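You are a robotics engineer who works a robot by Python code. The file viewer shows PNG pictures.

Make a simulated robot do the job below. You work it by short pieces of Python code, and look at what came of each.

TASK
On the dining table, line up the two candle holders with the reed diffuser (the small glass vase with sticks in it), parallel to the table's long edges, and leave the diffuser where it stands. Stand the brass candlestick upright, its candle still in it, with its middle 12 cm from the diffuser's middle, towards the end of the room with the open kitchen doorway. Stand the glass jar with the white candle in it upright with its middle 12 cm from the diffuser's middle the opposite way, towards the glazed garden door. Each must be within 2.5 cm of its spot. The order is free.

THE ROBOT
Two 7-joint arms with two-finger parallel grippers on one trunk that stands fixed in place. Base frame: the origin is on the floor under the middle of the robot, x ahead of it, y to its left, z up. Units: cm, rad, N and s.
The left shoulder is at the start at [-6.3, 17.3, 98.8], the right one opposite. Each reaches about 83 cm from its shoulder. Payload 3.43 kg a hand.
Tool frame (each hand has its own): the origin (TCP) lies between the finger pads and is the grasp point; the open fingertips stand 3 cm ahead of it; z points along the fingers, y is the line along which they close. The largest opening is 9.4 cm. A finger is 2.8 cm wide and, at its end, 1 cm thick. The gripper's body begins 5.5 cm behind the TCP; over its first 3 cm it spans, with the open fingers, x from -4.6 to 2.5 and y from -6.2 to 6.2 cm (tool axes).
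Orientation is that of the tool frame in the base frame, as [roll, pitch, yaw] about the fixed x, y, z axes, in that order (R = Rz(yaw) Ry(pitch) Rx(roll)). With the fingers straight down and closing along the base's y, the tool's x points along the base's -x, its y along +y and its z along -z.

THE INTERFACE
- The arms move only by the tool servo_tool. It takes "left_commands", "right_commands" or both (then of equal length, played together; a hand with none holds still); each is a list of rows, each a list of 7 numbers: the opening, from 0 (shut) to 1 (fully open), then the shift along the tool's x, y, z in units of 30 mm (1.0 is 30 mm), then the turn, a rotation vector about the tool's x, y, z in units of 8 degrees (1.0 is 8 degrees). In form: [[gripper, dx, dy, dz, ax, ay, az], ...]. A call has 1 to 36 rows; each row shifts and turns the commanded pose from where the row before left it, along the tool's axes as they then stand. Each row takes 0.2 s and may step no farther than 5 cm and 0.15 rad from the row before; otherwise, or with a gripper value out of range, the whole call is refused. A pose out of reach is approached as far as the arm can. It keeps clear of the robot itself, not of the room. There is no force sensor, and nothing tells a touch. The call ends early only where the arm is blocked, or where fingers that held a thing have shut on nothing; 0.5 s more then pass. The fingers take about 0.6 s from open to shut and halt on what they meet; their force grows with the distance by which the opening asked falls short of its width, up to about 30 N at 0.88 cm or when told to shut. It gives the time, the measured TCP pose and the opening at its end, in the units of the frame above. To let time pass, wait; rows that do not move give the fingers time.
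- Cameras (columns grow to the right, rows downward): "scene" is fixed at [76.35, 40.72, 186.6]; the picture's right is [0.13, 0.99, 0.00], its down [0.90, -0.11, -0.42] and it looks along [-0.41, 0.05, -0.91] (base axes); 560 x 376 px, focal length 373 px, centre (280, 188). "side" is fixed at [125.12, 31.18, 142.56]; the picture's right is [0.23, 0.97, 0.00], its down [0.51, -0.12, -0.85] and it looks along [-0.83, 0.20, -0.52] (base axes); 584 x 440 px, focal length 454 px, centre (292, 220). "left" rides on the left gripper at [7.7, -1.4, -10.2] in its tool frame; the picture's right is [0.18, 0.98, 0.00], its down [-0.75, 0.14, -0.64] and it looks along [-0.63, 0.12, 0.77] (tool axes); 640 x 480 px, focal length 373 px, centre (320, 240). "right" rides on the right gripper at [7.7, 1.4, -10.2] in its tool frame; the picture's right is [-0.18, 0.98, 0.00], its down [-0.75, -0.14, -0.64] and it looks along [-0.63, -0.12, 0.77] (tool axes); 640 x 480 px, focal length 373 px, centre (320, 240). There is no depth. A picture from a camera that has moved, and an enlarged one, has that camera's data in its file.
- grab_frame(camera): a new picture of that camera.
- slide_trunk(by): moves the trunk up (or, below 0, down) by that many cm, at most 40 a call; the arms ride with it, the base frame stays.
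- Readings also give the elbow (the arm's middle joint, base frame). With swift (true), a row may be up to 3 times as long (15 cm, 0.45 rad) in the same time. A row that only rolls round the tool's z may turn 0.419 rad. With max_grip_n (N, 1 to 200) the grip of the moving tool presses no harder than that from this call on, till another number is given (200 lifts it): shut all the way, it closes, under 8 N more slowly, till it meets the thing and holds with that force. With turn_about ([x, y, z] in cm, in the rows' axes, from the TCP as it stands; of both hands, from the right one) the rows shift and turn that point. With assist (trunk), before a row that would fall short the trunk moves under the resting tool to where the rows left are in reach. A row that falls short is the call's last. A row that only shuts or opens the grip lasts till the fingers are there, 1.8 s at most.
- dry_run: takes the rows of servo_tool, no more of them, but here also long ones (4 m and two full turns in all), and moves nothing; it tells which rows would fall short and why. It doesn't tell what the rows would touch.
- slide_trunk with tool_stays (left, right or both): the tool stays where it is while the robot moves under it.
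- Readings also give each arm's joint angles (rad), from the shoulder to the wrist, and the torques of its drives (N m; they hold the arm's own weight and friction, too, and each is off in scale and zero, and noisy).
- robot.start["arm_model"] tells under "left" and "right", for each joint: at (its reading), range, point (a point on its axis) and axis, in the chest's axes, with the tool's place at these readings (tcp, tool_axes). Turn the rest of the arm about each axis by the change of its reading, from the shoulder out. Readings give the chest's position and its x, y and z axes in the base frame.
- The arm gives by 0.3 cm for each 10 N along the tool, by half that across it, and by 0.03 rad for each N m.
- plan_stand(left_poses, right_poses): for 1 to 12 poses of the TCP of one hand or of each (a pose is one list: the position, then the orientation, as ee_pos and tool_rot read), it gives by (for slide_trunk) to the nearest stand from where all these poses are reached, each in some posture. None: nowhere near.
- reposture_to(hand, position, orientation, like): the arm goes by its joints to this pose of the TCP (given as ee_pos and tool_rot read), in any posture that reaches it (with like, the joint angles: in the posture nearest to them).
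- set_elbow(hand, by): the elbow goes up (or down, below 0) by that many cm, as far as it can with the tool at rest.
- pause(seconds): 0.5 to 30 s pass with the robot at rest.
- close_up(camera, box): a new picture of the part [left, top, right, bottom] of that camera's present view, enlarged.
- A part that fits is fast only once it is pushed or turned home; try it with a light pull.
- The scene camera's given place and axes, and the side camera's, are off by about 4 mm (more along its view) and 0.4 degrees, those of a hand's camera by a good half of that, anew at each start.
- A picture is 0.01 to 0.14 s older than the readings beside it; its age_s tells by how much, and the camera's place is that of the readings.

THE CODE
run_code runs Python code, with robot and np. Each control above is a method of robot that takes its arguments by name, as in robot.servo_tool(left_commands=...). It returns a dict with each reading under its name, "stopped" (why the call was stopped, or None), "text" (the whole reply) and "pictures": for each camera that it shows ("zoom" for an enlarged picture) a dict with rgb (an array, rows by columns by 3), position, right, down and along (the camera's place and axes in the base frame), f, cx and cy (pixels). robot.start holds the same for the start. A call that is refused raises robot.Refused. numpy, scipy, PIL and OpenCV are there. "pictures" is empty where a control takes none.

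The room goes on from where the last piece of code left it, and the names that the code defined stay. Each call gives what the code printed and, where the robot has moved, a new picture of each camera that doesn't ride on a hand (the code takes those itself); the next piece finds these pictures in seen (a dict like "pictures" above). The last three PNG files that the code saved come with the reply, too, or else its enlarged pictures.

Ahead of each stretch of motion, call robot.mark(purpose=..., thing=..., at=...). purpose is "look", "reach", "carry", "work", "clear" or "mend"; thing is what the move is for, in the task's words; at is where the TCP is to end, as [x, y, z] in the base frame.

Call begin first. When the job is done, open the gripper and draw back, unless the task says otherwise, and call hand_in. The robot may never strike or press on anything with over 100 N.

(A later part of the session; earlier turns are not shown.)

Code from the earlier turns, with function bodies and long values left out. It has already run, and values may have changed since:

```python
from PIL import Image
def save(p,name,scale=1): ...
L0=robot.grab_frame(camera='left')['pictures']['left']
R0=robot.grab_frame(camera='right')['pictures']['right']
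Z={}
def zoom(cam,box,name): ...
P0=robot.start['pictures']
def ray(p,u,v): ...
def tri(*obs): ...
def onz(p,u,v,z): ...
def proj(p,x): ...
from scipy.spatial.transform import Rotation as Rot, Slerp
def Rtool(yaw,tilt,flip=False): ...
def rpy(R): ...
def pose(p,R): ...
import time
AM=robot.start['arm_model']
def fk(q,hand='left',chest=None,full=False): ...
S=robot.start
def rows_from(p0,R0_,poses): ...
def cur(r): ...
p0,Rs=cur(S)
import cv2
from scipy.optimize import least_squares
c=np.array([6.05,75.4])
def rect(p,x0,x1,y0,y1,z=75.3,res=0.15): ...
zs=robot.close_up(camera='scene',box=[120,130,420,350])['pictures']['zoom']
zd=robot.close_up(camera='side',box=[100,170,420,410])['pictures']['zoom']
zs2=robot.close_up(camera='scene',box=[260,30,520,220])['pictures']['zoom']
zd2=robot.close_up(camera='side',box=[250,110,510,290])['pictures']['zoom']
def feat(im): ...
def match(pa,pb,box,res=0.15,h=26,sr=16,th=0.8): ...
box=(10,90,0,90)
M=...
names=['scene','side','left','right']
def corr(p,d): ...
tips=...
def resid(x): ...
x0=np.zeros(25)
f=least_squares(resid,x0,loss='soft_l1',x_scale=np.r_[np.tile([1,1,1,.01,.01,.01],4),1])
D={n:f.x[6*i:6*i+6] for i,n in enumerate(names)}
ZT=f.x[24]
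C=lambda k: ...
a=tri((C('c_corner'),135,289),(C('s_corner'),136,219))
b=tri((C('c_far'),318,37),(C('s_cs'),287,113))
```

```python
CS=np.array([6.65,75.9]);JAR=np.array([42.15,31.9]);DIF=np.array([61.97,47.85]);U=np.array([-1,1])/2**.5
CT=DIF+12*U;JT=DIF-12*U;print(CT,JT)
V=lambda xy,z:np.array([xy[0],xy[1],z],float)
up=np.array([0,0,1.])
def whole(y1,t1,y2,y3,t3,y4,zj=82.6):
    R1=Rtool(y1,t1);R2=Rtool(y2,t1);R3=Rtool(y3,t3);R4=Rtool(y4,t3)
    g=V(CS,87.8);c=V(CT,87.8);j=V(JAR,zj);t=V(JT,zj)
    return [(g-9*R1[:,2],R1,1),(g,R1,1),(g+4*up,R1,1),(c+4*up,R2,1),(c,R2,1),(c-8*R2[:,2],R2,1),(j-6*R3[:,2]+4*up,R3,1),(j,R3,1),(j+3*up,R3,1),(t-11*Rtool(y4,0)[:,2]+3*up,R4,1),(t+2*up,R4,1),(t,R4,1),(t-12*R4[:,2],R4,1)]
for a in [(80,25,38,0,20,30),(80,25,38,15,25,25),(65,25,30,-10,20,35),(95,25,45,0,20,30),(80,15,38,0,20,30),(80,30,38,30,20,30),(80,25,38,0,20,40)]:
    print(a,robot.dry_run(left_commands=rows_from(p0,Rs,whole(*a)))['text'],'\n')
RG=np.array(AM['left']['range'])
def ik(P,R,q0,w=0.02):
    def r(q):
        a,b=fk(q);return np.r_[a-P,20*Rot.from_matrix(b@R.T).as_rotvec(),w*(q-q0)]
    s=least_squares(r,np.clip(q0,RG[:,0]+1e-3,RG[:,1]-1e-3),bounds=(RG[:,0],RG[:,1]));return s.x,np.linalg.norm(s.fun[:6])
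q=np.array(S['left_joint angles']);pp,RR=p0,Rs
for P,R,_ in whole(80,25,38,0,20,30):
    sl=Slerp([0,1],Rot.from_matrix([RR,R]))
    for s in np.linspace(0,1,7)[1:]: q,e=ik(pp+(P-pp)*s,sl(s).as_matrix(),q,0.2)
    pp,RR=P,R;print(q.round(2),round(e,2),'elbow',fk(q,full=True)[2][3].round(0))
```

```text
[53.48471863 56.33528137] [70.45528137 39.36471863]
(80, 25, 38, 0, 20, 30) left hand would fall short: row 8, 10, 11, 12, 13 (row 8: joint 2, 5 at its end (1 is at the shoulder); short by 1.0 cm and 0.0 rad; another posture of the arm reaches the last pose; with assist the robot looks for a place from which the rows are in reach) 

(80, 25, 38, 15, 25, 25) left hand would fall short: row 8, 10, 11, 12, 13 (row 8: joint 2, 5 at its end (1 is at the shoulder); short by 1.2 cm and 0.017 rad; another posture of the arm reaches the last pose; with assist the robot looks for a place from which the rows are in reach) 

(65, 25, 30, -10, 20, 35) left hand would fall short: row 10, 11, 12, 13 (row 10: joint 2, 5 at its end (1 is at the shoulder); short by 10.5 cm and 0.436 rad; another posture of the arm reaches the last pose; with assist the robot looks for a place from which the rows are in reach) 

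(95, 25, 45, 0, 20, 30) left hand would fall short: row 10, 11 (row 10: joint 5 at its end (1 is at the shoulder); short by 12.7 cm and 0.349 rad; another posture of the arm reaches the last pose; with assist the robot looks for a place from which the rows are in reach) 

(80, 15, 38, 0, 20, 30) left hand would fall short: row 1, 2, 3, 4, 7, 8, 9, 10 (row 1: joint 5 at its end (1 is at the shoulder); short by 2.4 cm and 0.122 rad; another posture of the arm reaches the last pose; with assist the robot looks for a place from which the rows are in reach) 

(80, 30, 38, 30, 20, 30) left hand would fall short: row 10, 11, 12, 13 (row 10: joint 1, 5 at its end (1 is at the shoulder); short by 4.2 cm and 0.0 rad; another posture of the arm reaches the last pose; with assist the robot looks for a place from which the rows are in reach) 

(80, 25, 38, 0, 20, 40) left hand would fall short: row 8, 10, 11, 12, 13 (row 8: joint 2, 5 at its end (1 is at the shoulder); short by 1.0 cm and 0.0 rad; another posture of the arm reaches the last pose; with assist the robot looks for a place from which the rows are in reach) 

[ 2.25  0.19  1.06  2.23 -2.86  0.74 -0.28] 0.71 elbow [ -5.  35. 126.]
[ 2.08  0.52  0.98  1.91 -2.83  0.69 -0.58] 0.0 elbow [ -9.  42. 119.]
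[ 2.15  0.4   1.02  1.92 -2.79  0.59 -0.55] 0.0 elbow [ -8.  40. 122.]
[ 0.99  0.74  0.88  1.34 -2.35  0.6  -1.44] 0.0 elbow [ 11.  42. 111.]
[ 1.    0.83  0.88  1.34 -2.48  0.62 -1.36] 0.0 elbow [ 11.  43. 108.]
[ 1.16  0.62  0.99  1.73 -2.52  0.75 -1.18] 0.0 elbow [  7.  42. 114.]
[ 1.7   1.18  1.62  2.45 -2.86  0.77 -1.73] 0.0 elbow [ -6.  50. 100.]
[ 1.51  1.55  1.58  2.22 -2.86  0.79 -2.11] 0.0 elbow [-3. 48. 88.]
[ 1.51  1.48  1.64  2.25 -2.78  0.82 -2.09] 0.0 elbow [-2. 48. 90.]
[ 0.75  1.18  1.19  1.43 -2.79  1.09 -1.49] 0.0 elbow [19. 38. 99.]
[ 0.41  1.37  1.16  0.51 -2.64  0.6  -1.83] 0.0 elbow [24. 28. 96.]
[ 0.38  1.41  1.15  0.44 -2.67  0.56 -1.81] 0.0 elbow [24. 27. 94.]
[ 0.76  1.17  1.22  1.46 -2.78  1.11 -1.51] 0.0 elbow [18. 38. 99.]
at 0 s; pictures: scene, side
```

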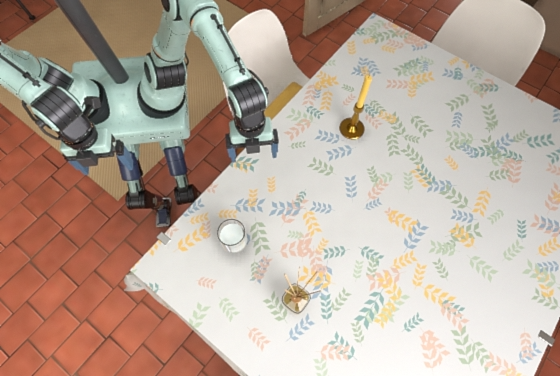

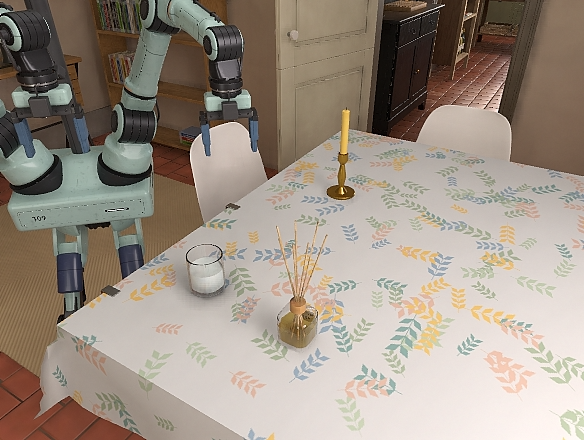

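```python
import itertools
t0=time.time()
for y1,y2,y3,y4 in itertools.product((95,110),(45,60),(20,40,55),(30,)):
    a=(y1,25,y2,y3,20,y4)
    print(a,robot.dry_run(left_commands=rows_from(p0,Rs,whole(*a)))['text'][:150])
print(time.time()-t0)
def ikm(P,R,q0):
    mid=RG.mean(1);half=(RG[:,1]-RG[:,0])/2
    def r(q):
        a,b=fk(q);return np.r_[a-P,20*Rot.from_matrix(b@R.T).as_rotvec(),0.3*((q-mid)/half)**5]
    s=least_squares(r,np.clip(q0,RG[:,0]+1e-3,RG[:,1]-1e-3),bounds=(RG[:,0],RG[:,1]),max_nfev=80);return s.x,np.linalg.norm(s.fun[:6])
for y1 in (60,80,95,110):
    R1=Rtool(y1,25);P=V(CS,87.8)-8*R1[:,2]
    for q0 in ([2,.3,1,2,.3,-.7,2.6],[1,.3,0,2,-.3,-.7,-2.6],[1.5,.3,.5,2,-2.5,.7,-.3]):
        q,e=ikm(P,R1,np.array(q0,float));print(y1,q.round(2),round(e,2),fk(q,full=True)[2][3].round(0))
```

```text
(95, 25, 45, 20, 20, 30) left hand would fall short: row 7, 8, 9 (row 7: joint 5 at its end (1 is at the shoulder); short by 0.9 cm and 0.017 rad; another posture of the arm r
(95, 25, 45, 40, 20, 30) every row is in reach
(95, 25, 45, 55, 20, 30) every row is in reach
(95, 25, 60, 20, 20, 30) left hand would fall short: row 7, 8, 9 (row 7: joint 5 at its end (1 is at the shoulder); short by 0.6 cm and 0.017 rad; another posture of the arm r
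(95, 25, 60, 40, 20, 30) every row is in reach
(95, 25, 60, 55, 20, 30) every row is in reach
(110, 25, 45, 20, 20, 30) left hand would fall short: row 7, 8, 9 (row 7: joint 5 at its end (1 is at the shoulder); short by 1.0 cm and 0.017 rad; another posture of the arm r
(110, 25, 45, 40, 20, 30) every row is in reach
(110, 25, 45, 55, 20, 30) every row is in reach
(110, 25, 60, 20, 20, 30) left hand would fall short: row 7, 8, 9 (row 7: joint 5 at its end (1 is at the shoulder); short by 2.0 cm and 0.052 rad; another posture of the arm r
(110, 25, 60, 40, 20, 30) every row is in reach
(110, 25, 60, 55, 20, 30) every row is in reach
8.874911308288574
60 [ 2.25  0.33  0.9   2.17 -0.33 -0.76  3.  ] 3.39 [ -8.  38. 123.]
60 [ 0.45  0.61 -1.43  2.13 -0.73 -1.25 -2.16] 0.01 [ 12.  37. 117.]
60 [ 2.25  0.29  1.06  2.1  -2.86  0.57 -0.55] 6.86 [ -7.  37. 124.]
80 [ 2.    0.16  0.75  2.21  0.15 -0.71  3.  ] 0.03 [ -3.  36. 125.]
80 [ 0.1   0.89 -1.69  2.21 -0.47 -0.92 -1.83] 0.0 [ 20.  30. 112.]
80 [ 2.25  0.24  1.07  2.2  -2.86  0.74 -0.33] 0.51 [ -6.  36. 125.]
95 [ 1.66  0.18  0.6   2.13  0.76 -0.82  2.68] 0.01 [ -1.  36. 124.]
95 [-0.05  0.94 -1.69  2.13 -0.35 -0.48 -1.73] 0.0 [ 22.  26. 112.]
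95 [ 1.31  0.16  0.22  2.13 -2.4   0.78 -0.39] 0.0 [  1.  36. 125.]
110 [ 1.44  0.28  0.56  1.95  1.18 -1.04  2.46] 0.0 [  1.  38. 122.]
110 [-0.08  0.98 -1.65  1.95 -0.59 -0.03 -1.32] 0.0 [ 23.  25. 111.]
110 [ 0.65  0.26 -0.36  1.95 -1.88  0.83 -0.59] 0.0 [  6.  35. 123.]
at 0 s; pictures: scene, side
```

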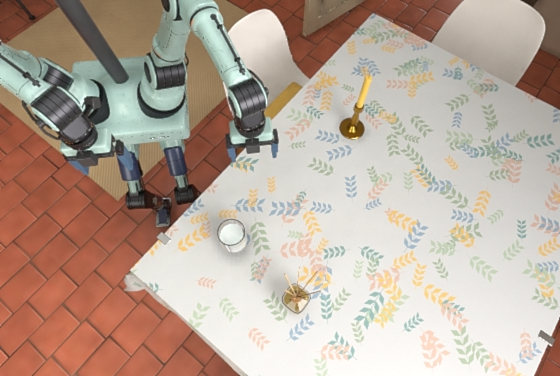

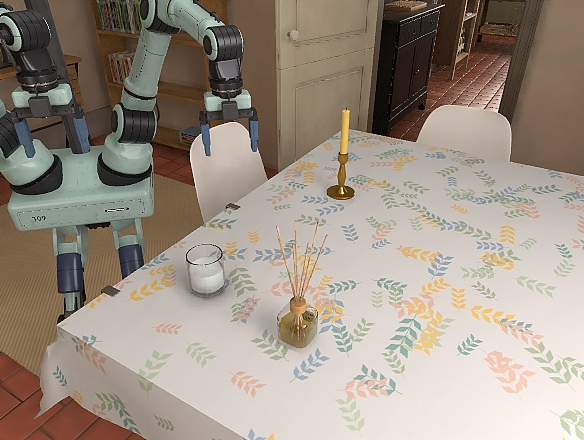

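```python
from math import comb
def ease(s): return 0.5-0.5*np.cos(np.pi*s)
def bez(cp,s):
    n=len(cp)-1;return sum(comb(n,i)*s**i*(1-s)**(n-i)*np.array(c,float) for i,c in enumerate(cp))
def seg(cp,Ra,Rb,n,g,g2=None):
    sl=Slerp([0,1],Rot.from_matrix([Ra,Rb]));g2=g if g2 is None else g2
    return [(bez(cp,s),sl(s).as_matrix(),g+(g2-g)*s) for s in np.clip(ease(np.arange(1,n+1)/n),0,1)]
def stats(rows):
    a=np.array(rows);return len(a),round(np.linalg.norm(a[:,1:4],axis=1).max()*3,2),round(np.linalg.norm(a[:,4:],axis=1).max()*np.radians(8),3)
R1=Rtool(103,25);G1=V(CS,87.8);pre=G1-8*R1[:,2]
path=seg([p0,pre-10*R1[:,2],pre],Rs,R1,20,1)
rows=rows_from(p0,Rs,path);print(stats(rows))
d=robot.dry_run(left_commands=rows_from(p0,Rs,path+whole(103,25,50,42,20,30)[1:]));print(d['text'])
if 'every row' in d['text']:
    robot.mark(purpose='reach',thing='brass candlestick',at=[float(x) for x in G1])
    r=robot.servo_tool(left_commands=rows);print(r['text'])
    L1=robot.grab_frame(camera='left')['pictures']['left'];save(L1,'L1.png')
    print(pre,[proj(corr(L1,D['left']),V(CS,z)).round(1) for z in (76.5,82,87.8,89.4,95)])
```

```text
(20, np.float64(3.19), np.float64(0.133))
every row is in reach
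time: 4.6
left_ee_pos: [8.39, 68.89, 91.22]
left_tool_rot: [3.136, -1.135, 1.808]
left_gripper_width: 9.39
left_joint angles: [0.637, 0.216, -0.431, 2.042, -2.11, 0.759, -0.456]
left_joint torques: [-0.25, -14.11, 0.11, -2.8, -0.66, 1.15, -0.06]
left_elbow: [4.68, 34.67, 123.73]
right_ee_pos: [29.14, 5.47, 108.55]
right_tool_rot: [3.141, -0.001, 3.141]
right_gripper_width: 9.41
right_joint angles: [-0.901, 0.391, -0.093, 1.405, -0.318, 1.501, 0.831]
right_joint torques: [-3.52, -14.03, 2.69, -8.44, -0.03, -0.01, 0.01]
right_elbow: [8.22, -15.9, 127.9]
left joints allow a turn about the tool's z of: [2.618, -3.491]
trunk travel left (down, up): [-26.6, 7.0]
chest position: [-9.28, -0.07, 99.23]
chest axes: [[0.9881, 0.0, -0.1538], [0.0, 1.0, 0.0], [0.1538, 0.0, 0.9881]]
[ 8.28099914 68.83536658 91.18094609] [array([293.2, 226.8]), array([302.2, 188.7]), array([316.9, 126.8]), array([322.5, 103.2]), array([352.4, -23.1])]
at 5 s; pictures: scene, side, L1.png
```

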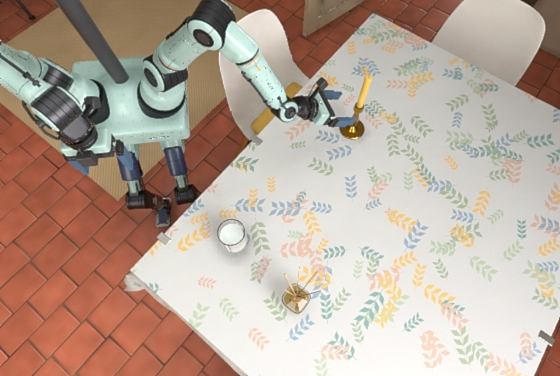

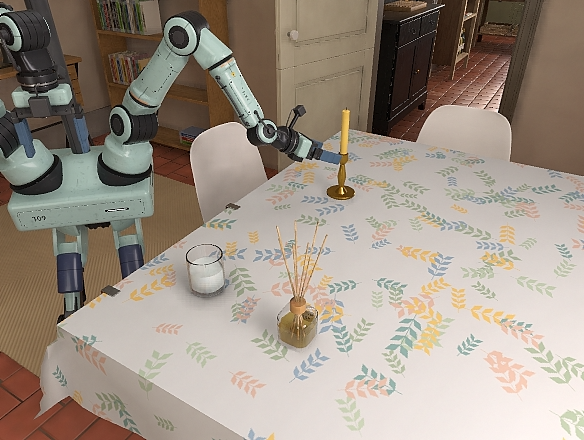

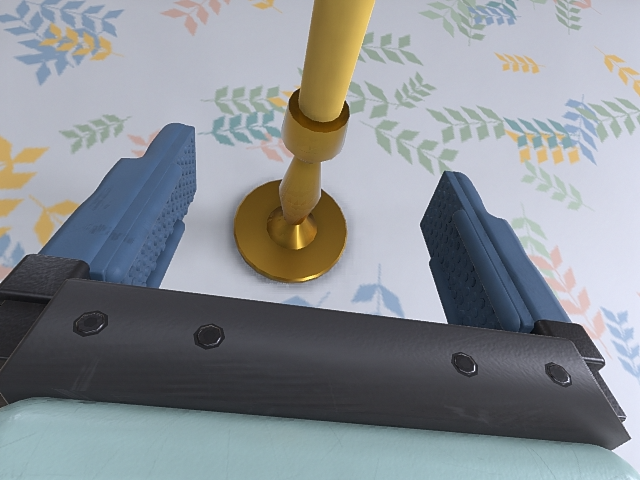

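```python
x,e=tri((C('s_cs'),285.5,213),(C('c_cs'),298.5,180),(corr(L1,D['left']),319.5,104.5),(corr(L1,D['left']),319.5,104.5));print(x,e)
xb,e=tri((C('s_cs'),275,366),(C('c_cs'),266.5,278),(corr(L1,D['left']),290.7,227),(corr(L1,D['left']),290.7,227));print(xb,e)
CS=(x[:2]+xb[:2])/2;G1=V(CS,87.7)
cmd=(pre,R1)
def go(path,**k):
    global cmd
    rows=rows_from(*cmd,path);print(stats(rows))
    r=robot.servo_tool(left_commands=rows,**k)
    cmd=(np.array(path[-1][0]),path[-1][1])
    print('stopped',r['stopped'],'| t',r['time'],'| pos',r['left_ee_pos'],'cmd',cmd[0].round(2),'| rot',r['left_tool_rot'],rpy(cmd[1]).round(3),'| w',r['left_gripper_width'],'\nq',r['left_joint angles'],'tq',r['left_joint torques'],'elbow',r['left_elbow'],'chest',r['chest position'])
    return r
r=go(seg([pre,G1],R1,R1,7,1,0.7)+[(G1,R1,0)],max_grip_n=22)
L2=robot.grab_frame(camera='left')['pictures']['left'];save(L2,'L2.png')
zoom('side',[280,95,400,205],'s_g1');
```

```text
[ 6.56 75.93 89.24] [0.09, 0.11, 0.03, 0.03]
[ 6.48 75.91 76.4 ] [0.07, 0.04, 0.05, 0.05]
(8, np.float64(1.8), np.float64(0.0))
stopped None | t 8.0 | pos [6.56, 75.98, 87.75] cmd [ 6.52 75.92 87.7 ] | rot [-3.14, -1.133, 1.797] [ 3.142 -1.134  1.798] | w 2.72 
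q [0.784, 0.419, -0.461, 1.806, -2.22, 0.593, -0.344] tq [0.59, -17.8, -1.19, -2.8, -0.27, 1.13, 0.05] elbow [7.18, 38.67, 119.13] chest [-9.27, -0.07, 99.23]
s_g1 4.00 times; it has an f, cx and cy of its own (440, 584, 3) 1815.5 100.0 500.0
at 8 s; pictures: scene, side, L2.png, s_g1.png
```

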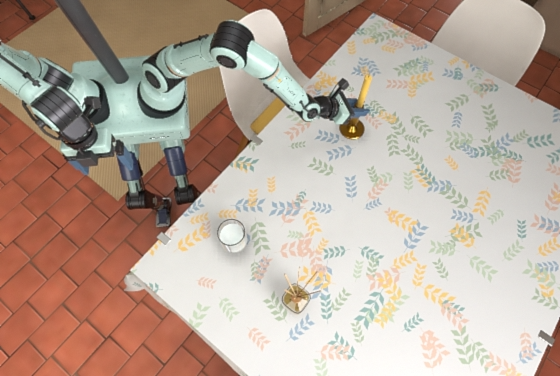

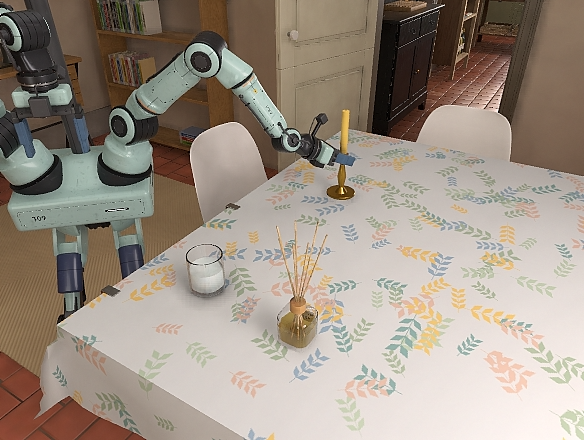

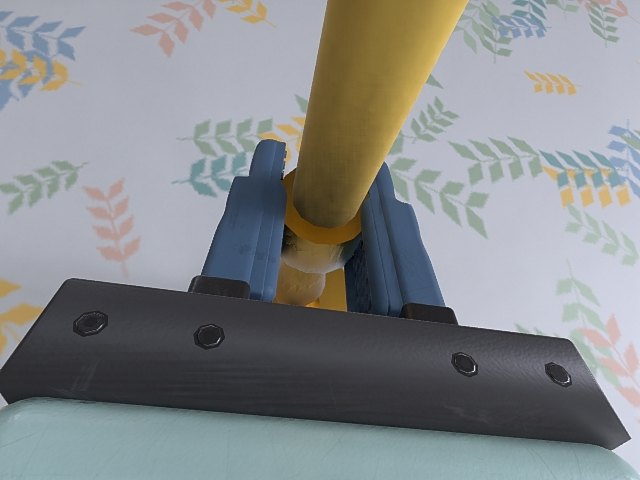

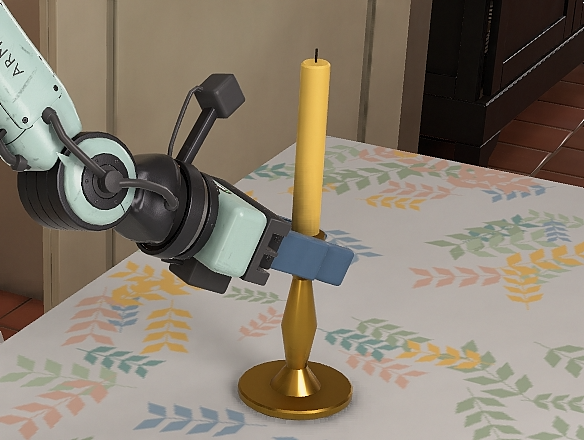

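```python
def sm(t,a,b): return ease(np.clip((t-a)/(b-a),0,1))
def carry(cp,z0,zh,z1,ya,yb,tilt,n,g,lift=(0,0.25),mv=(0.08,0.96),low=(0.72,1)):
    out=[]
    for t in np.arange(1,n+1)/n:
        s=sm(t,*mv);z=z0+(zh-z0)*sm(t,*lift)+(z1-zh)*sm(t,*low)
        out.append((V(bez(cp,s),z),Rtool(ya+(yb-ya)*s,tilt),g))
    return out
path=carry([CS,(CS+CT)/2+[2,4],CT],87.7,92,89.0,103,50,25,28,0)
d=robot.dry_run(left_commands=rows_from(*cmd,path[1::2]+whole(103,25,50,42,20,30)[4:]));print(d['text'])
if 'every row' in d['text']:
    robot.mark(purpose='carry',thing='brass candlestick',at=[float(x) for x in V(CT,87.7)])
    r=go(path)
    L3=robot.grab_frame(camera='left')['pictures']['left'];save(L3,'L3.png')
    zoom('side',[240,160,440,360],'s_p1');zoom('scene',[250,215,400,325],'c_p1')
```

```text
every row is in reach
(28, np.float64(3.24), np.float64(0.059))
stopped None | t 13.9 | pos [53.38, 56.45, 88.85] cmd [53.48 56.34 89.  ] | rot [3.141, -1.132, 0.876] [ 3.142 -1.134  0.873] | w 1.95 
q [0.298, 0.696, -0.202, 1.278, -2.1, 0.476, -0.923] tq [-4.66, -20.96, 1.56, -4.55, -0.82, 0.86, -0.03] elbow [18.4, 32.26, 113.59] chest [-9.3, -0.07, 99.18]
s_p1 2.20 times; it has an f, cx and cy of its own (440, 584, 3) 998.5 186.4 132.0
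c_p1 3.42 times; it has an f, cx and cy of its own (376, 560, 3) 1274.0 126.2 -92.3
at 14 s; pictures: scene, side, L3.png, s_p1.png, c_p1.png
```

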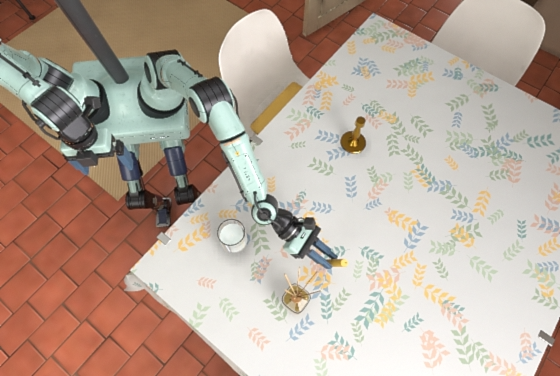

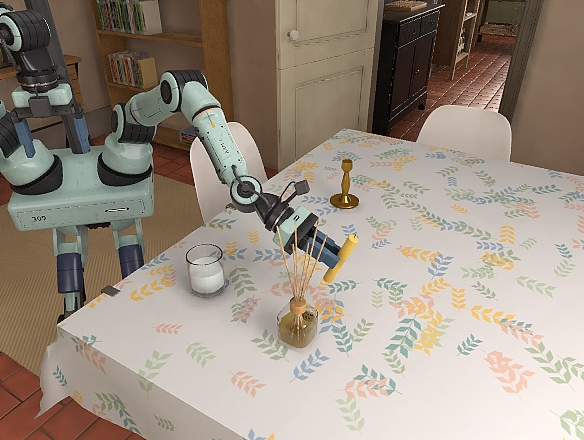

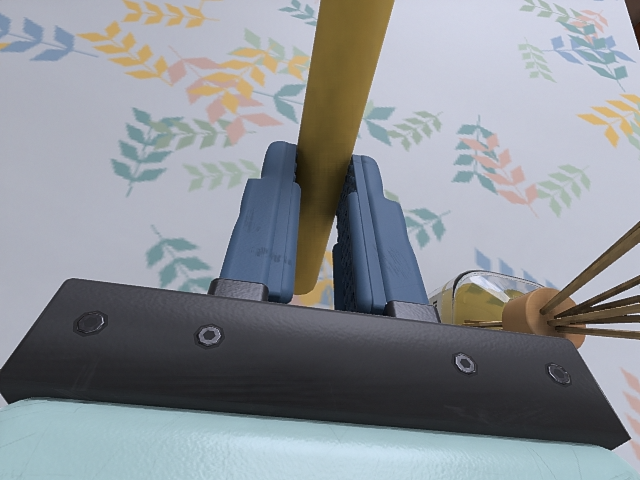

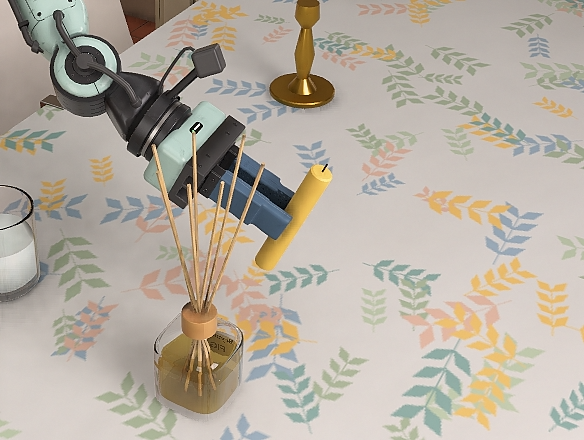

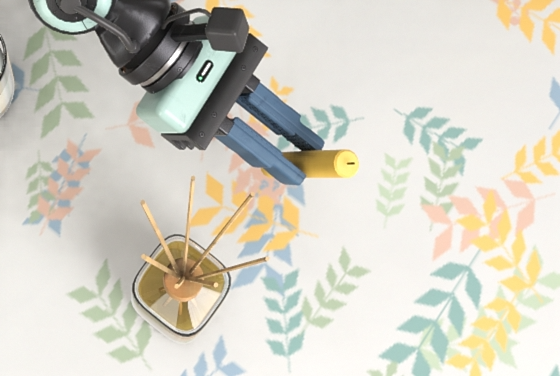

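```python
zoom('side',[295,222,390,293],'s_cd');zoom('scene',[300,240,362,282],'c_cd');zoom('scene',[318,108,393,158],'c_sock')
```

```text
s_cd 6.15 times; it has an f, cx and cy of its own (440, 584, 3) 2790.2 -18.4 -10.5
c_cd 8.95 times; it has an f, cx and cy of its own (376, 560, 3) 3336.6 -176.6 -465.5
c_sock 7.47 times; it has an f, cx and cy of its own (376, 560, 3) 2782.9 -283.7 598.7
at 14 s; pictures: s_cd.png, c_cd.png, c_sock.png
```

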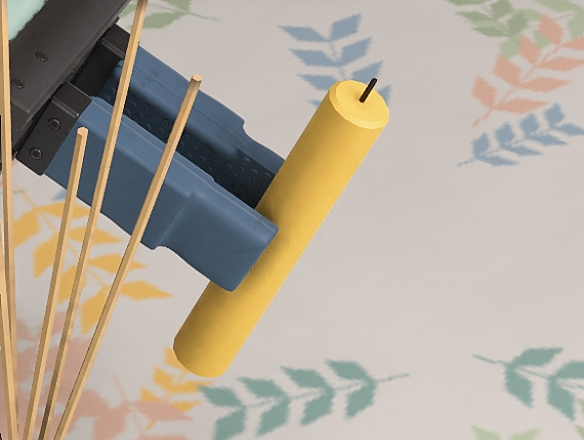

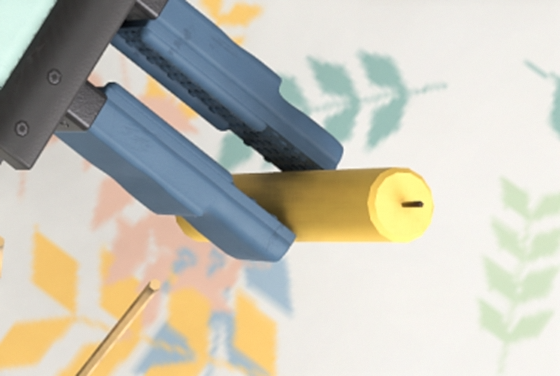

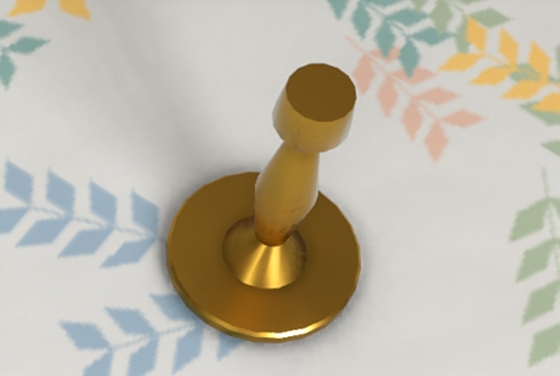

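```python
zoom('side',[305,150,385,212],'s_sock');zoom('left',[200,120,440,320],'l_cd')
Rr=robot.grab_frame(camera='right')['pictures']['right'];save(Rr,'Rr.png')
```

```text
s_sock 7.10 times; it has an f, cx and cy of its own (440, 584, 3) 3221.1 -84.1 496.8
l_cd 2.40 times; it has an f, cx and cy of its own (480, 640, 3) 895.5 320.0 288.0
at 14 s; pictures: s_sock.png, l_cd.png, Rr.png
```

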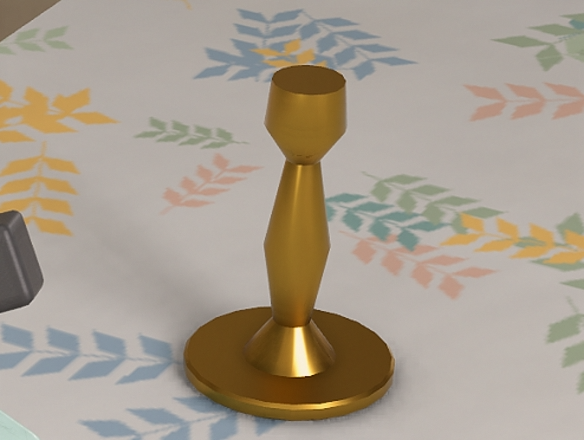

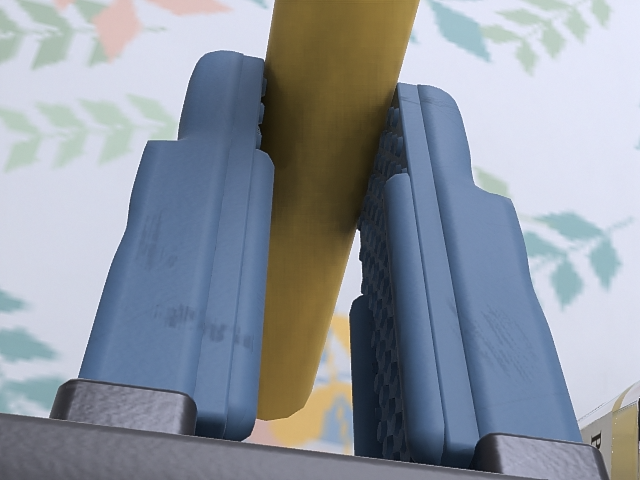

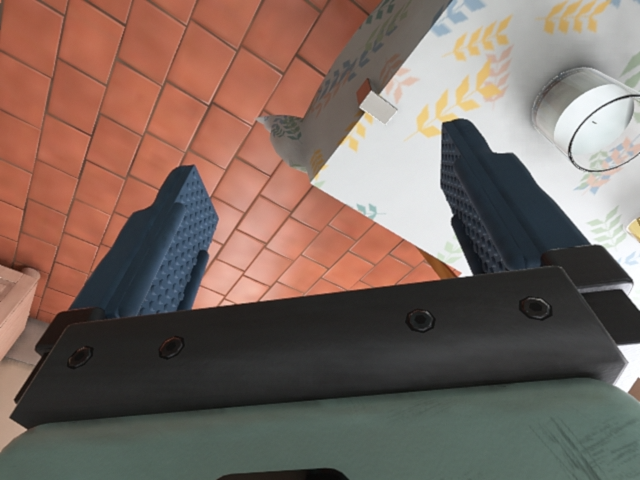

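```python
pm,Rm=cur(r)
loc=lambda x:(Rm.T@(np.array(x)-pm)).round(2)
wt=tri((C('s_cd'),375,78.5),(C('c_cd'),421,204));wb=tri((C('s_cd'),362,101),(C('c_cd'),403,205));print(wt,wb)
bt=tri((C('s_cd'),201,353),(C('c_cd'),209,208));print(bt)
print('len',np.linalg.norm(wb[0]-bt[0]),loc(wb[0]),loc(bt[0]))
print('cup',tri((C('s_sock'),308.5,80.5),(C('c_sock'),321,92.5)),'base',tri((C('s_sock'),290,356),(C('c_sock'),264,252)))
def ymask(p):
    im=np.asarray(p['rgb']).astype(np.float32);im=cv2.GaussianBlur(im,(0,0),0.8)
    return (im[...,0]-im[...,2])/(im[...,0]+im[...,2]+1)
for k in ('s_cd','c_cd','l_cd'):
    m=ymask(Z[k]);Image.fromarray((np.clip(m*1.5+0.2,0,1)*255).astype(np.uint8)).save('m_'+k+'.png')
```

```text
(array([57.  , 60.54, 95.06]), [0.01, 0.01]) (array([56.77, 60.26, 94.11]), [0.01, 0.01])
(array([53.6 , 56.6 , 82.26]), [0.08, 0.08])
len 12.801054644051789 [6.93 0.16 2.38] [-5.86  0.07  3.03]
cup (array([12.19, 75.22, 89.23]), [0.01, 0.01]) base (array([12.15, 75.25, 76.51]), [0.02, 0.02])
at 14 s; pictures: m_s_cd.png, m_c_cd.png, m_l_cd.png
```

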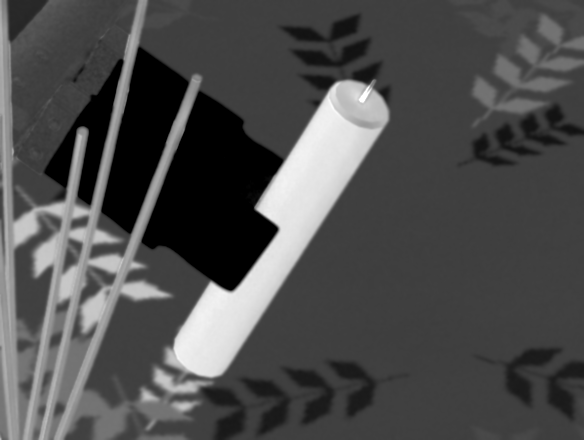

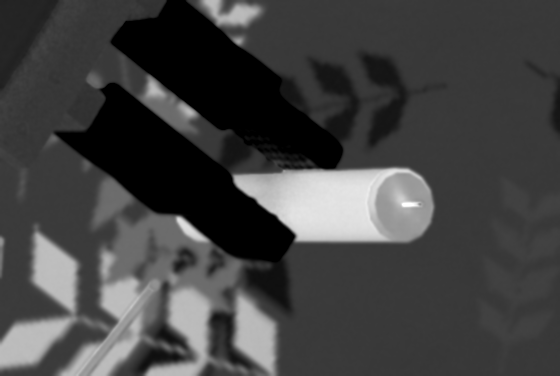

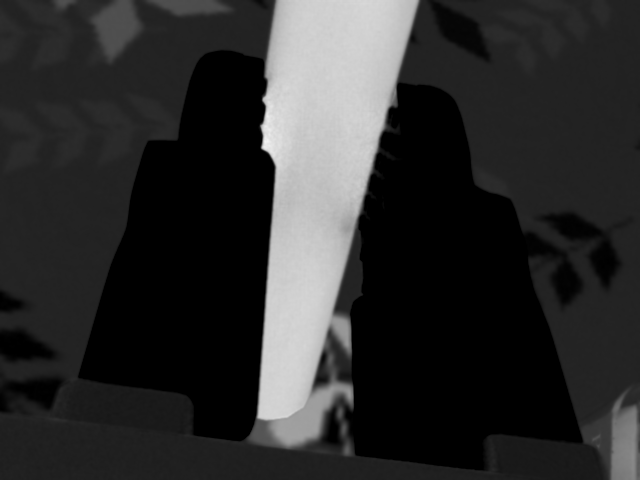

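```python
for a,b in [((243,255),(231,271)),((284,251),(276,266)),((246,303),(235,320)),((287,299),(281,316))]:
    x,e=tri((C('s_grip'),*a),(C('c_grip'),*b));print((Rs.T@(x-p0)).round(1),e)
def onplane(p,u,v,P,n):
    o,d=ray(p,u,v);return o+d*((P-o)@n)/(d@n)
for q in [(169,267),(187,290),(200,287),(222,295),(258,285),(70,232),(25,215)]:
    print(q,[(R1.T@(onplane(C('s_g1'),*q,G1+R1[:,1]*yy,R1[:,1])-G1)).round(1) for yy in (-1.7,1.7)])
from scipy.ndimage import map_coordinates
def edges(p,A,B,rad,ss,sides=(-1,1),w=0.45):
    m=ymask(p);out=[];ax=(B-A)/np.linalg.norm(B-A)
    for s in ss:
        c=A+(B-A)*s;n=np.cross(ax,c-p['position']);n/=np.linalg.norm(n)
        for sg in sides:
            t=np.linspace(rad-w,rad+w,61);uv=proj(p,c+sg*t[:,None]*n)
            if uv.min()<2 or uv[:,0].max()>m.shape[1]-2 or uv[:,1].max()>m.shape[0]-2:continue
            v=map_coordinates(m,[uv[:,1]-.5,uv[:,0]-.5],order=1)
            a,b=v[:8].mean(),v[-8:].mean()
            if a<0.35 or abs(b)>0.13:continue
            k=np.argmin(np.gradient(v));out.append((uv[k],s))
    return out
def fit_axis(cams,A,B,rad=1.05):
    for it in range(2):
        E=[(p,uv,s,i) for i,p in enumerate(cams) for uv,s in edges(p,A,B,rad,np.linspace(.04,.94,40))]
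        ax=(B-A)/np.linalg.norm(B-A);e1=np.cross(ax,[1,0,0]);e1/=np.linalg.norm(e1);e2=np.cross(ax,e1)
        def rr(x):
            a=A+x[0]*e1+x[1]*e2;b=B+x[2]*e1+x[3]*e2;o=[]
            for p,uv,s,i in E:
                oo,d=ray(p,*uv);n=np.cross(d,b-a);n/=np.linalg.norm(n);o.append(abs((a-oo)@n+x[6+i])-x[4]-x[5]*s)
            return np.r_[o,0.3*x[6:]]
        f=least_squares(rr,np.r_[0,0,0,0,rad,0,np.zeros(len(cams))],loss='soft_l1',f_scale=0.02);x=f.x
        A=A+x[0]*e1+x[1]*e2;B=B+x[2]*e1+x[3]*e2
    print('n',[sum(e[3]==i for e in E) for i in range(len(cams))],'r',x[4:6].round(3),'cam offs',x[6:].round(2),'rms',f.fun.std().round(3))
    return A,B
A,B=fit_axis([C('s_cd'),C('c_cd'),corr(L3,D['left']),corr(Z['l_cd'],D['left'])],bt[0],wb[0])
print(loc(A),loc(B),np.degrees(Rm.T@(B-A)/np.linalg.norm(B-A)))
lc=corr(Z['l_cd'],D['left'])
for q,yy in [((264,58),-1.05),((268,155),-1.0),((398,84),1.05),((392,175),1.0),((356,296),1.0),((250,435),-1.0)]:
    print(q,loc(onplane(lc,*q,pm+Rm[:,1]*yy,Rm[:,1])),loc(onplane(lc,*q,pm+Rm[:,0]*1.3,Rm[:,0])))
L3b=robot.grab_frame(camera='left');print(L3b['text']);L3b=L3b['pictures']['left']
Image.fromarray((np.clip((ymask(L3b)-ymask(L3))*2+.5,0,1)*255).astype(np.uint8)).save('diff.png')
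def overlay(p,A,B,rad,name,scale=2):
    im=cv2.resize(np.asarray(p['rgb']).astype(np.uint8),None,fx=scale,fy=scale,interpolation=cv2.INTER_CUBIC)
    ax=(B-A)/np.linalg.norm(B-A);e1=np.cross(ax,[1,0,0]);e1/=np.linalg.norm(e1);e2=np.cross(ax,e1)
    for c,rd in zip((A,B),rad):
        for t in np.linspace(0,6.283,40):
            uv=proj(p,c+rd*(np.cos(t)*e1+np.sin(t)*e2))*scale;cv2.circle(im,(int(uv[0]),int(uv[1])),1,(255,0,0),-1)
    Image.fromarray(im).save(name)
overlay(C('s_cd'),A,B,(1.08,1.0),'o1.png');overlay(lc,A,B,(1.08,1.0),'o2.png',1)
```

```text
[-2.5 -1.4 -9.4] [0.04, 0.04]
[-2.5  1.6 -9.5] [0.1, 0.1]
[-4.4 -1.6 -6.3] [0.01, 0.01]
[-4.5  1.5 -6.4] [0.02, 0.02]
(169, 267) [array([-4.2, -1.7, -9.6]), array([ -3.4,   1.7, -12.1])]
(187, 290) [array([-5.5, -1.7, -7.3]), array([-4.7,  1.7, -9.8])]
(200, 287) [array([-5. , -1.7, -6.3]), array([-4.2,  1.7, -8.9])]
(222, 295) [array([-5.1, -1.7, -4.1]), array([-4.3,  1.7, -6.7])]
(258, 285) [array([-3.7, -1.7, -1.3]), array([-2.9,  1.7, -4.1])]
(70, 232) [array([ -3.7,  -1.7, -18.7]), array([ -2.9,   1.7, -20.9])]
(25, 215) [array([ -3.4,  -1.7, -22.6]), array([ -2.7,   1.7, -24.7])]
n [64, 43, 36, 13] r [1.021 0.002] cam offs [-0.31 -0.13  0.    0.01] rms 0.053
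[-5.84  0.09  3.28] [6.94 0.1  2.68] [ 5.72322866e+01  4.31822534e-02 -2.69626743e+00]
(264, 58) [ 3.1  -1.05 -0.39] [ 1.3  -0.97  3.33]
(268, 155) [ 4.31 -1.   -4.44] [ 1.3  -0.77  0.44]
(398, 84) [1.79 1.05 2.23] [1.3  1.24 3.23]
(392, 175) [1.19 1.   0.62] [1.3  0.96 0.44]
(356, 296) [-1.21  1.    0.75] [ 1.3   0.37 -2.27]
(250, 435) [ 4.65 -1.   -7.39] [ 1.3  -0.72 -4.51]
taken
at 14 s; pictures: diff.png, o1.png, o2.png
```

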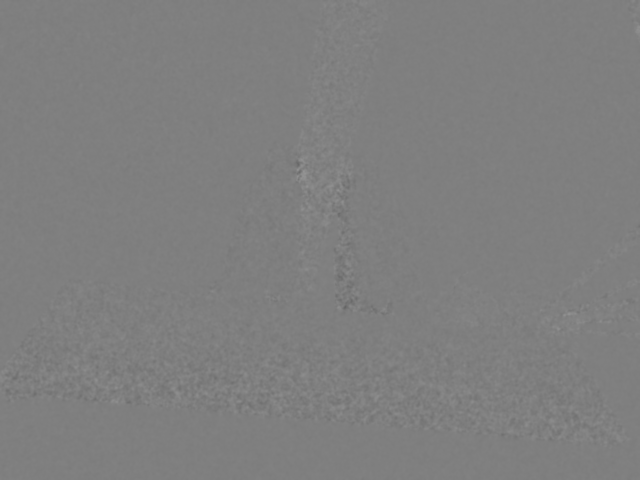

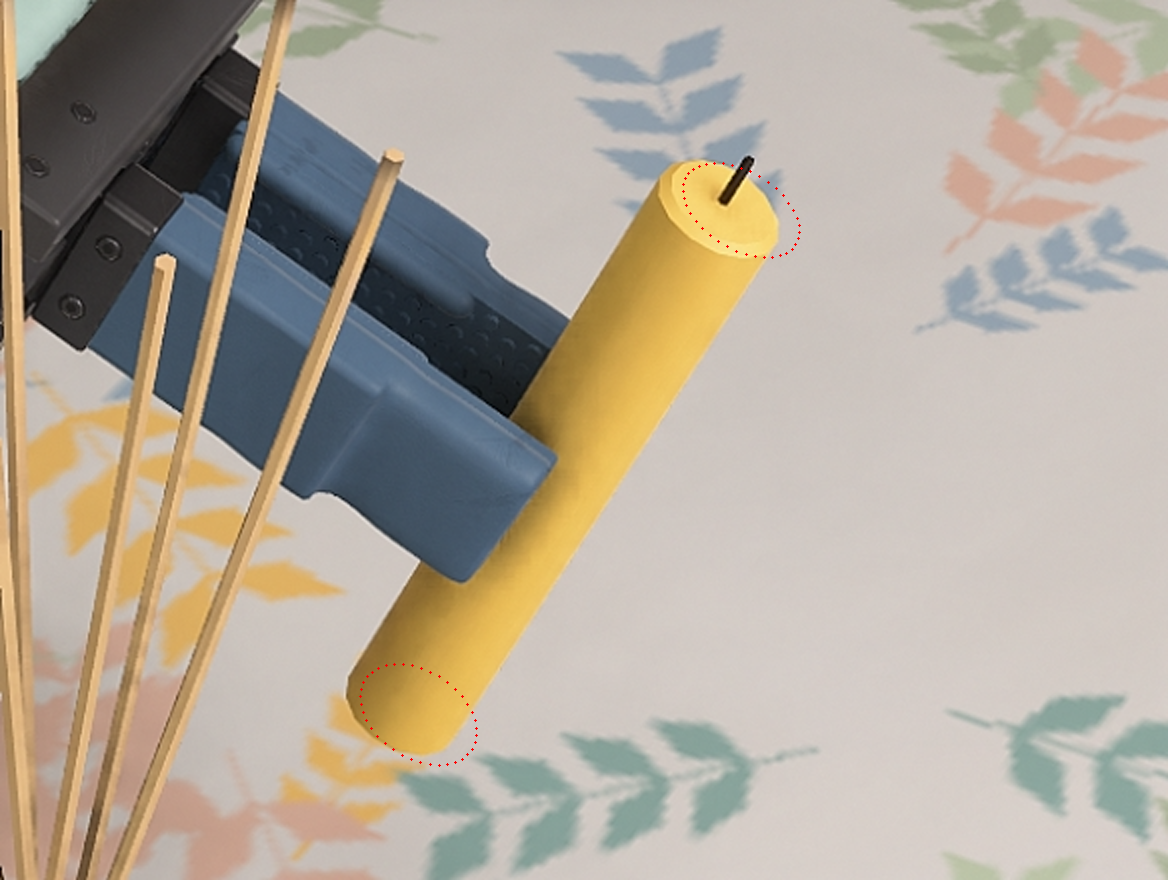

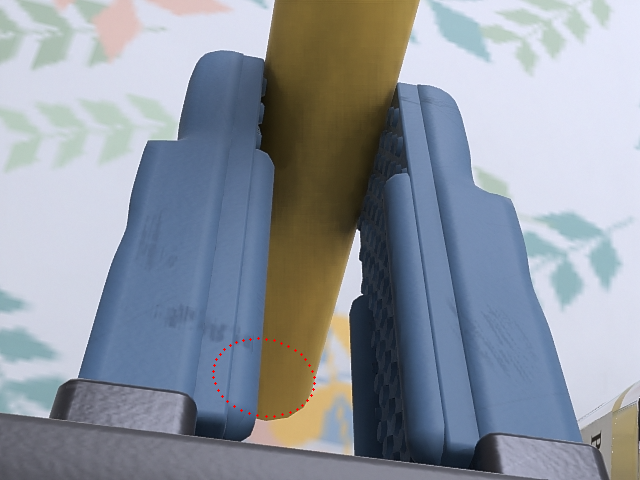

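```python
cb=np.array([-5.92,0.0,3.03]);tiltc=2.8
PARK=np.array([45.,73.])
def carry_pt(off,cp,Ra,Rb,n,g):
    return [(p-R@off,R,gg) for p,R,gg in seg(cp,Ra,Rb,n,g)]
b0=cmd[0]+cmd[1]@cb;Rp=Rtool(68,tiltc);b1=V(PARK,75.8+0.7)
path=carry_pt(cb,[b0,b1+4*up,b1],cmd[1],Rp,16,0)
CS2=np.array([12.15,75.22]);R5=Rtool(103,15);R6=Rtool(55,15)
rest=[(path[-1][0]-.7*up,Rp,0),(path[-1][0]-4*Rp[:,2],Rp,0),(V(CS2,84.6)-8*R5[:,2],R5,0),(V(CS2,84.6),R5,0),(V(CT,86.6),R6,0),(V(CT,84.6),R6,0),(V(CT,84.6)-7*R6[:,2],R6,0)]
d=robot.dry_run(left_commands=rows_from(*cmd,path+rest));print(d['text'])
print('lowest hand point',min((p+R@np.array([-4.6,0,-6.3]))[2] for p,R,_ in path))
if 'every row' in d['text']:
    robot.mark(purpose='mend',thing='candle of the brass candlestick',at=[float(x) for x in path[-1][0]-0.7*up])
    r=go(path)
    L4=robot.grab_frame(camera='left')['pictures']['left'];save(L4,'L4.png')
    def zat(cam,X,h,name):
        u,v=proj(corr(P0[cam],D[cam]),X);w=h*P0[cam]['rgb'].shape[1]/P0[cam]['rgb'].shape[0]
        return zoom(cam,[int(u-w),int(v-h),int(u+w),int(v+h)],name)
    zat('side',V(PARK,83),38,'s_h1');zat('scene',V(PARK,83),30,'c_h1')
```

```text
every row is in reach
lowest hand point 78.27419245348376
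(16, np.float64(2.28), np.float64(0.049))
stopped None | t 17.4 | pos [44.0, 70.65, 82.47] cmd [43.97 70.46 82.56] | rot [3.108, -1.517, 1.216] [ 3.142 -1.522  1.187] | w 1.95 
q [0.562, 0.991, -0.216, 1.087, -2.473, 0.895, -0.424] tq [-3.96, -23.01, 0.5, -3.82, -0.58, 1.28, -0.04] elbow [18.65, 37.66, 103.43] chest [-9.3, -0.07, 99.19]
s_h1 5.78 times; it has an f, cx and cy of its own (440, 584, 3) 2624.4 -237.1 87.0
c_h1 6.22 times; it has an f, cx and cy of its own (376, 560, 3) 2319.0 -298.7 -48.4
at 17 s; pictures: scene, side, L4.png, s_h1.png, c_h1.png
```

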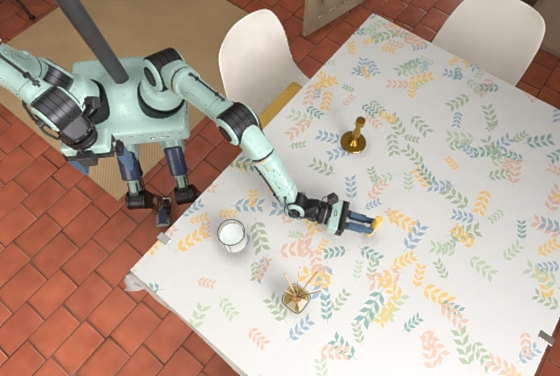

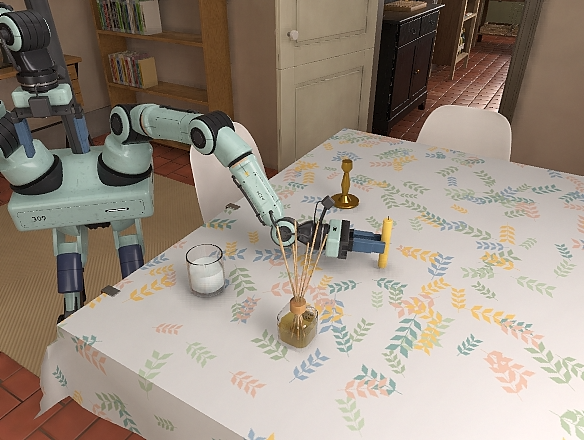

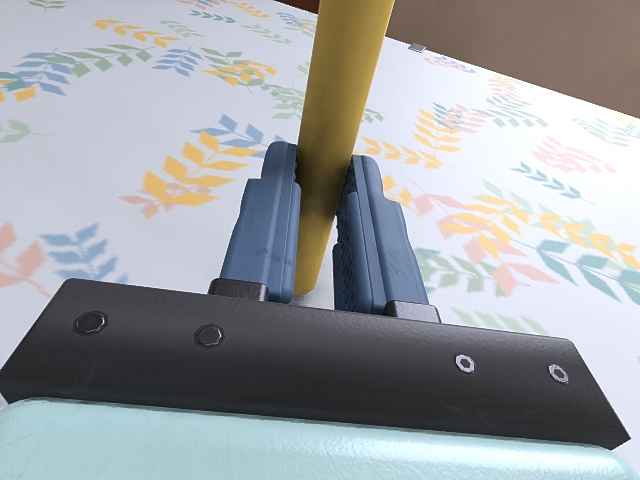

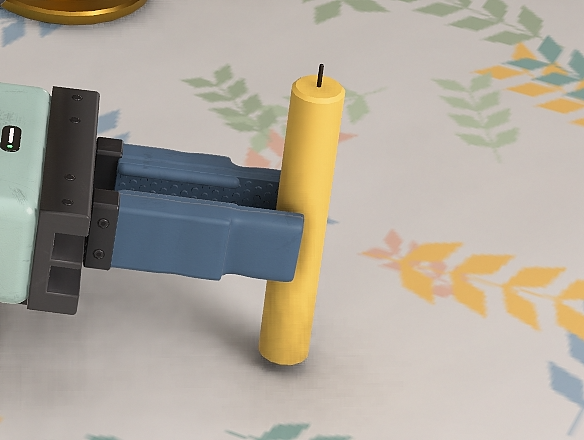

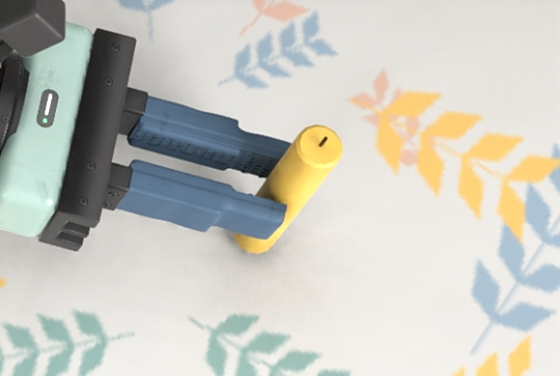

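```python
pm,Rm=cur(r)
wt=tri((C('s_h1'),321.5,65),(C('c_h1'),325,137.5));wb=tri((C('s_h1'),319.5,86),(C('c_h1'),320.5,145));bt=tri((C('s_h1'),283.5,350.5),(C('c_h1'),253.5,234.5))
print(wt,wb,bt,loc(wt[0]),loc(bt[0]))
ax=(wb[0]-bt[0]);print(np.linalg.norm(ax),np.degrees(ax/np.linalg.norm(ax)))
o=match(C('c_h1'),C('s_h1'),(28,58,62,92));
print([tri((C('c_h1'),*a),(C('s_h1'),*b))[0] for a,b,_ in o])
print(tri((C('s_h1'),358,254),(C('c_h1'),348,96)))
overlay(C('s_h1'),bt[0],wb[0],(1.05,1.0),'o1.png');overlay(C('c_h1'),bt[0],wb[0],(1.05,1.0),'o2.png')
```

```text
(array([45.01, 73.16, 90.35]), [0.02, 0.02]) (array([45.02, 73.2 , 89.4 ]), [0.01, 0.01]) (array([45.08, 73.1 , 76.58]), [0.02, 0.02]) [ 8.01 -0.    2.28] [-5.74  0.06  2.99]
12.82053041024435 [-0.26814388  0.44690647 57.29340908]
[array([41.68, 82.47, 75.86])]
(array([38.18, 79.78, 75.65]), [0.03, 0.03])
at 17 s; pictures: o1.png, o2.png
```

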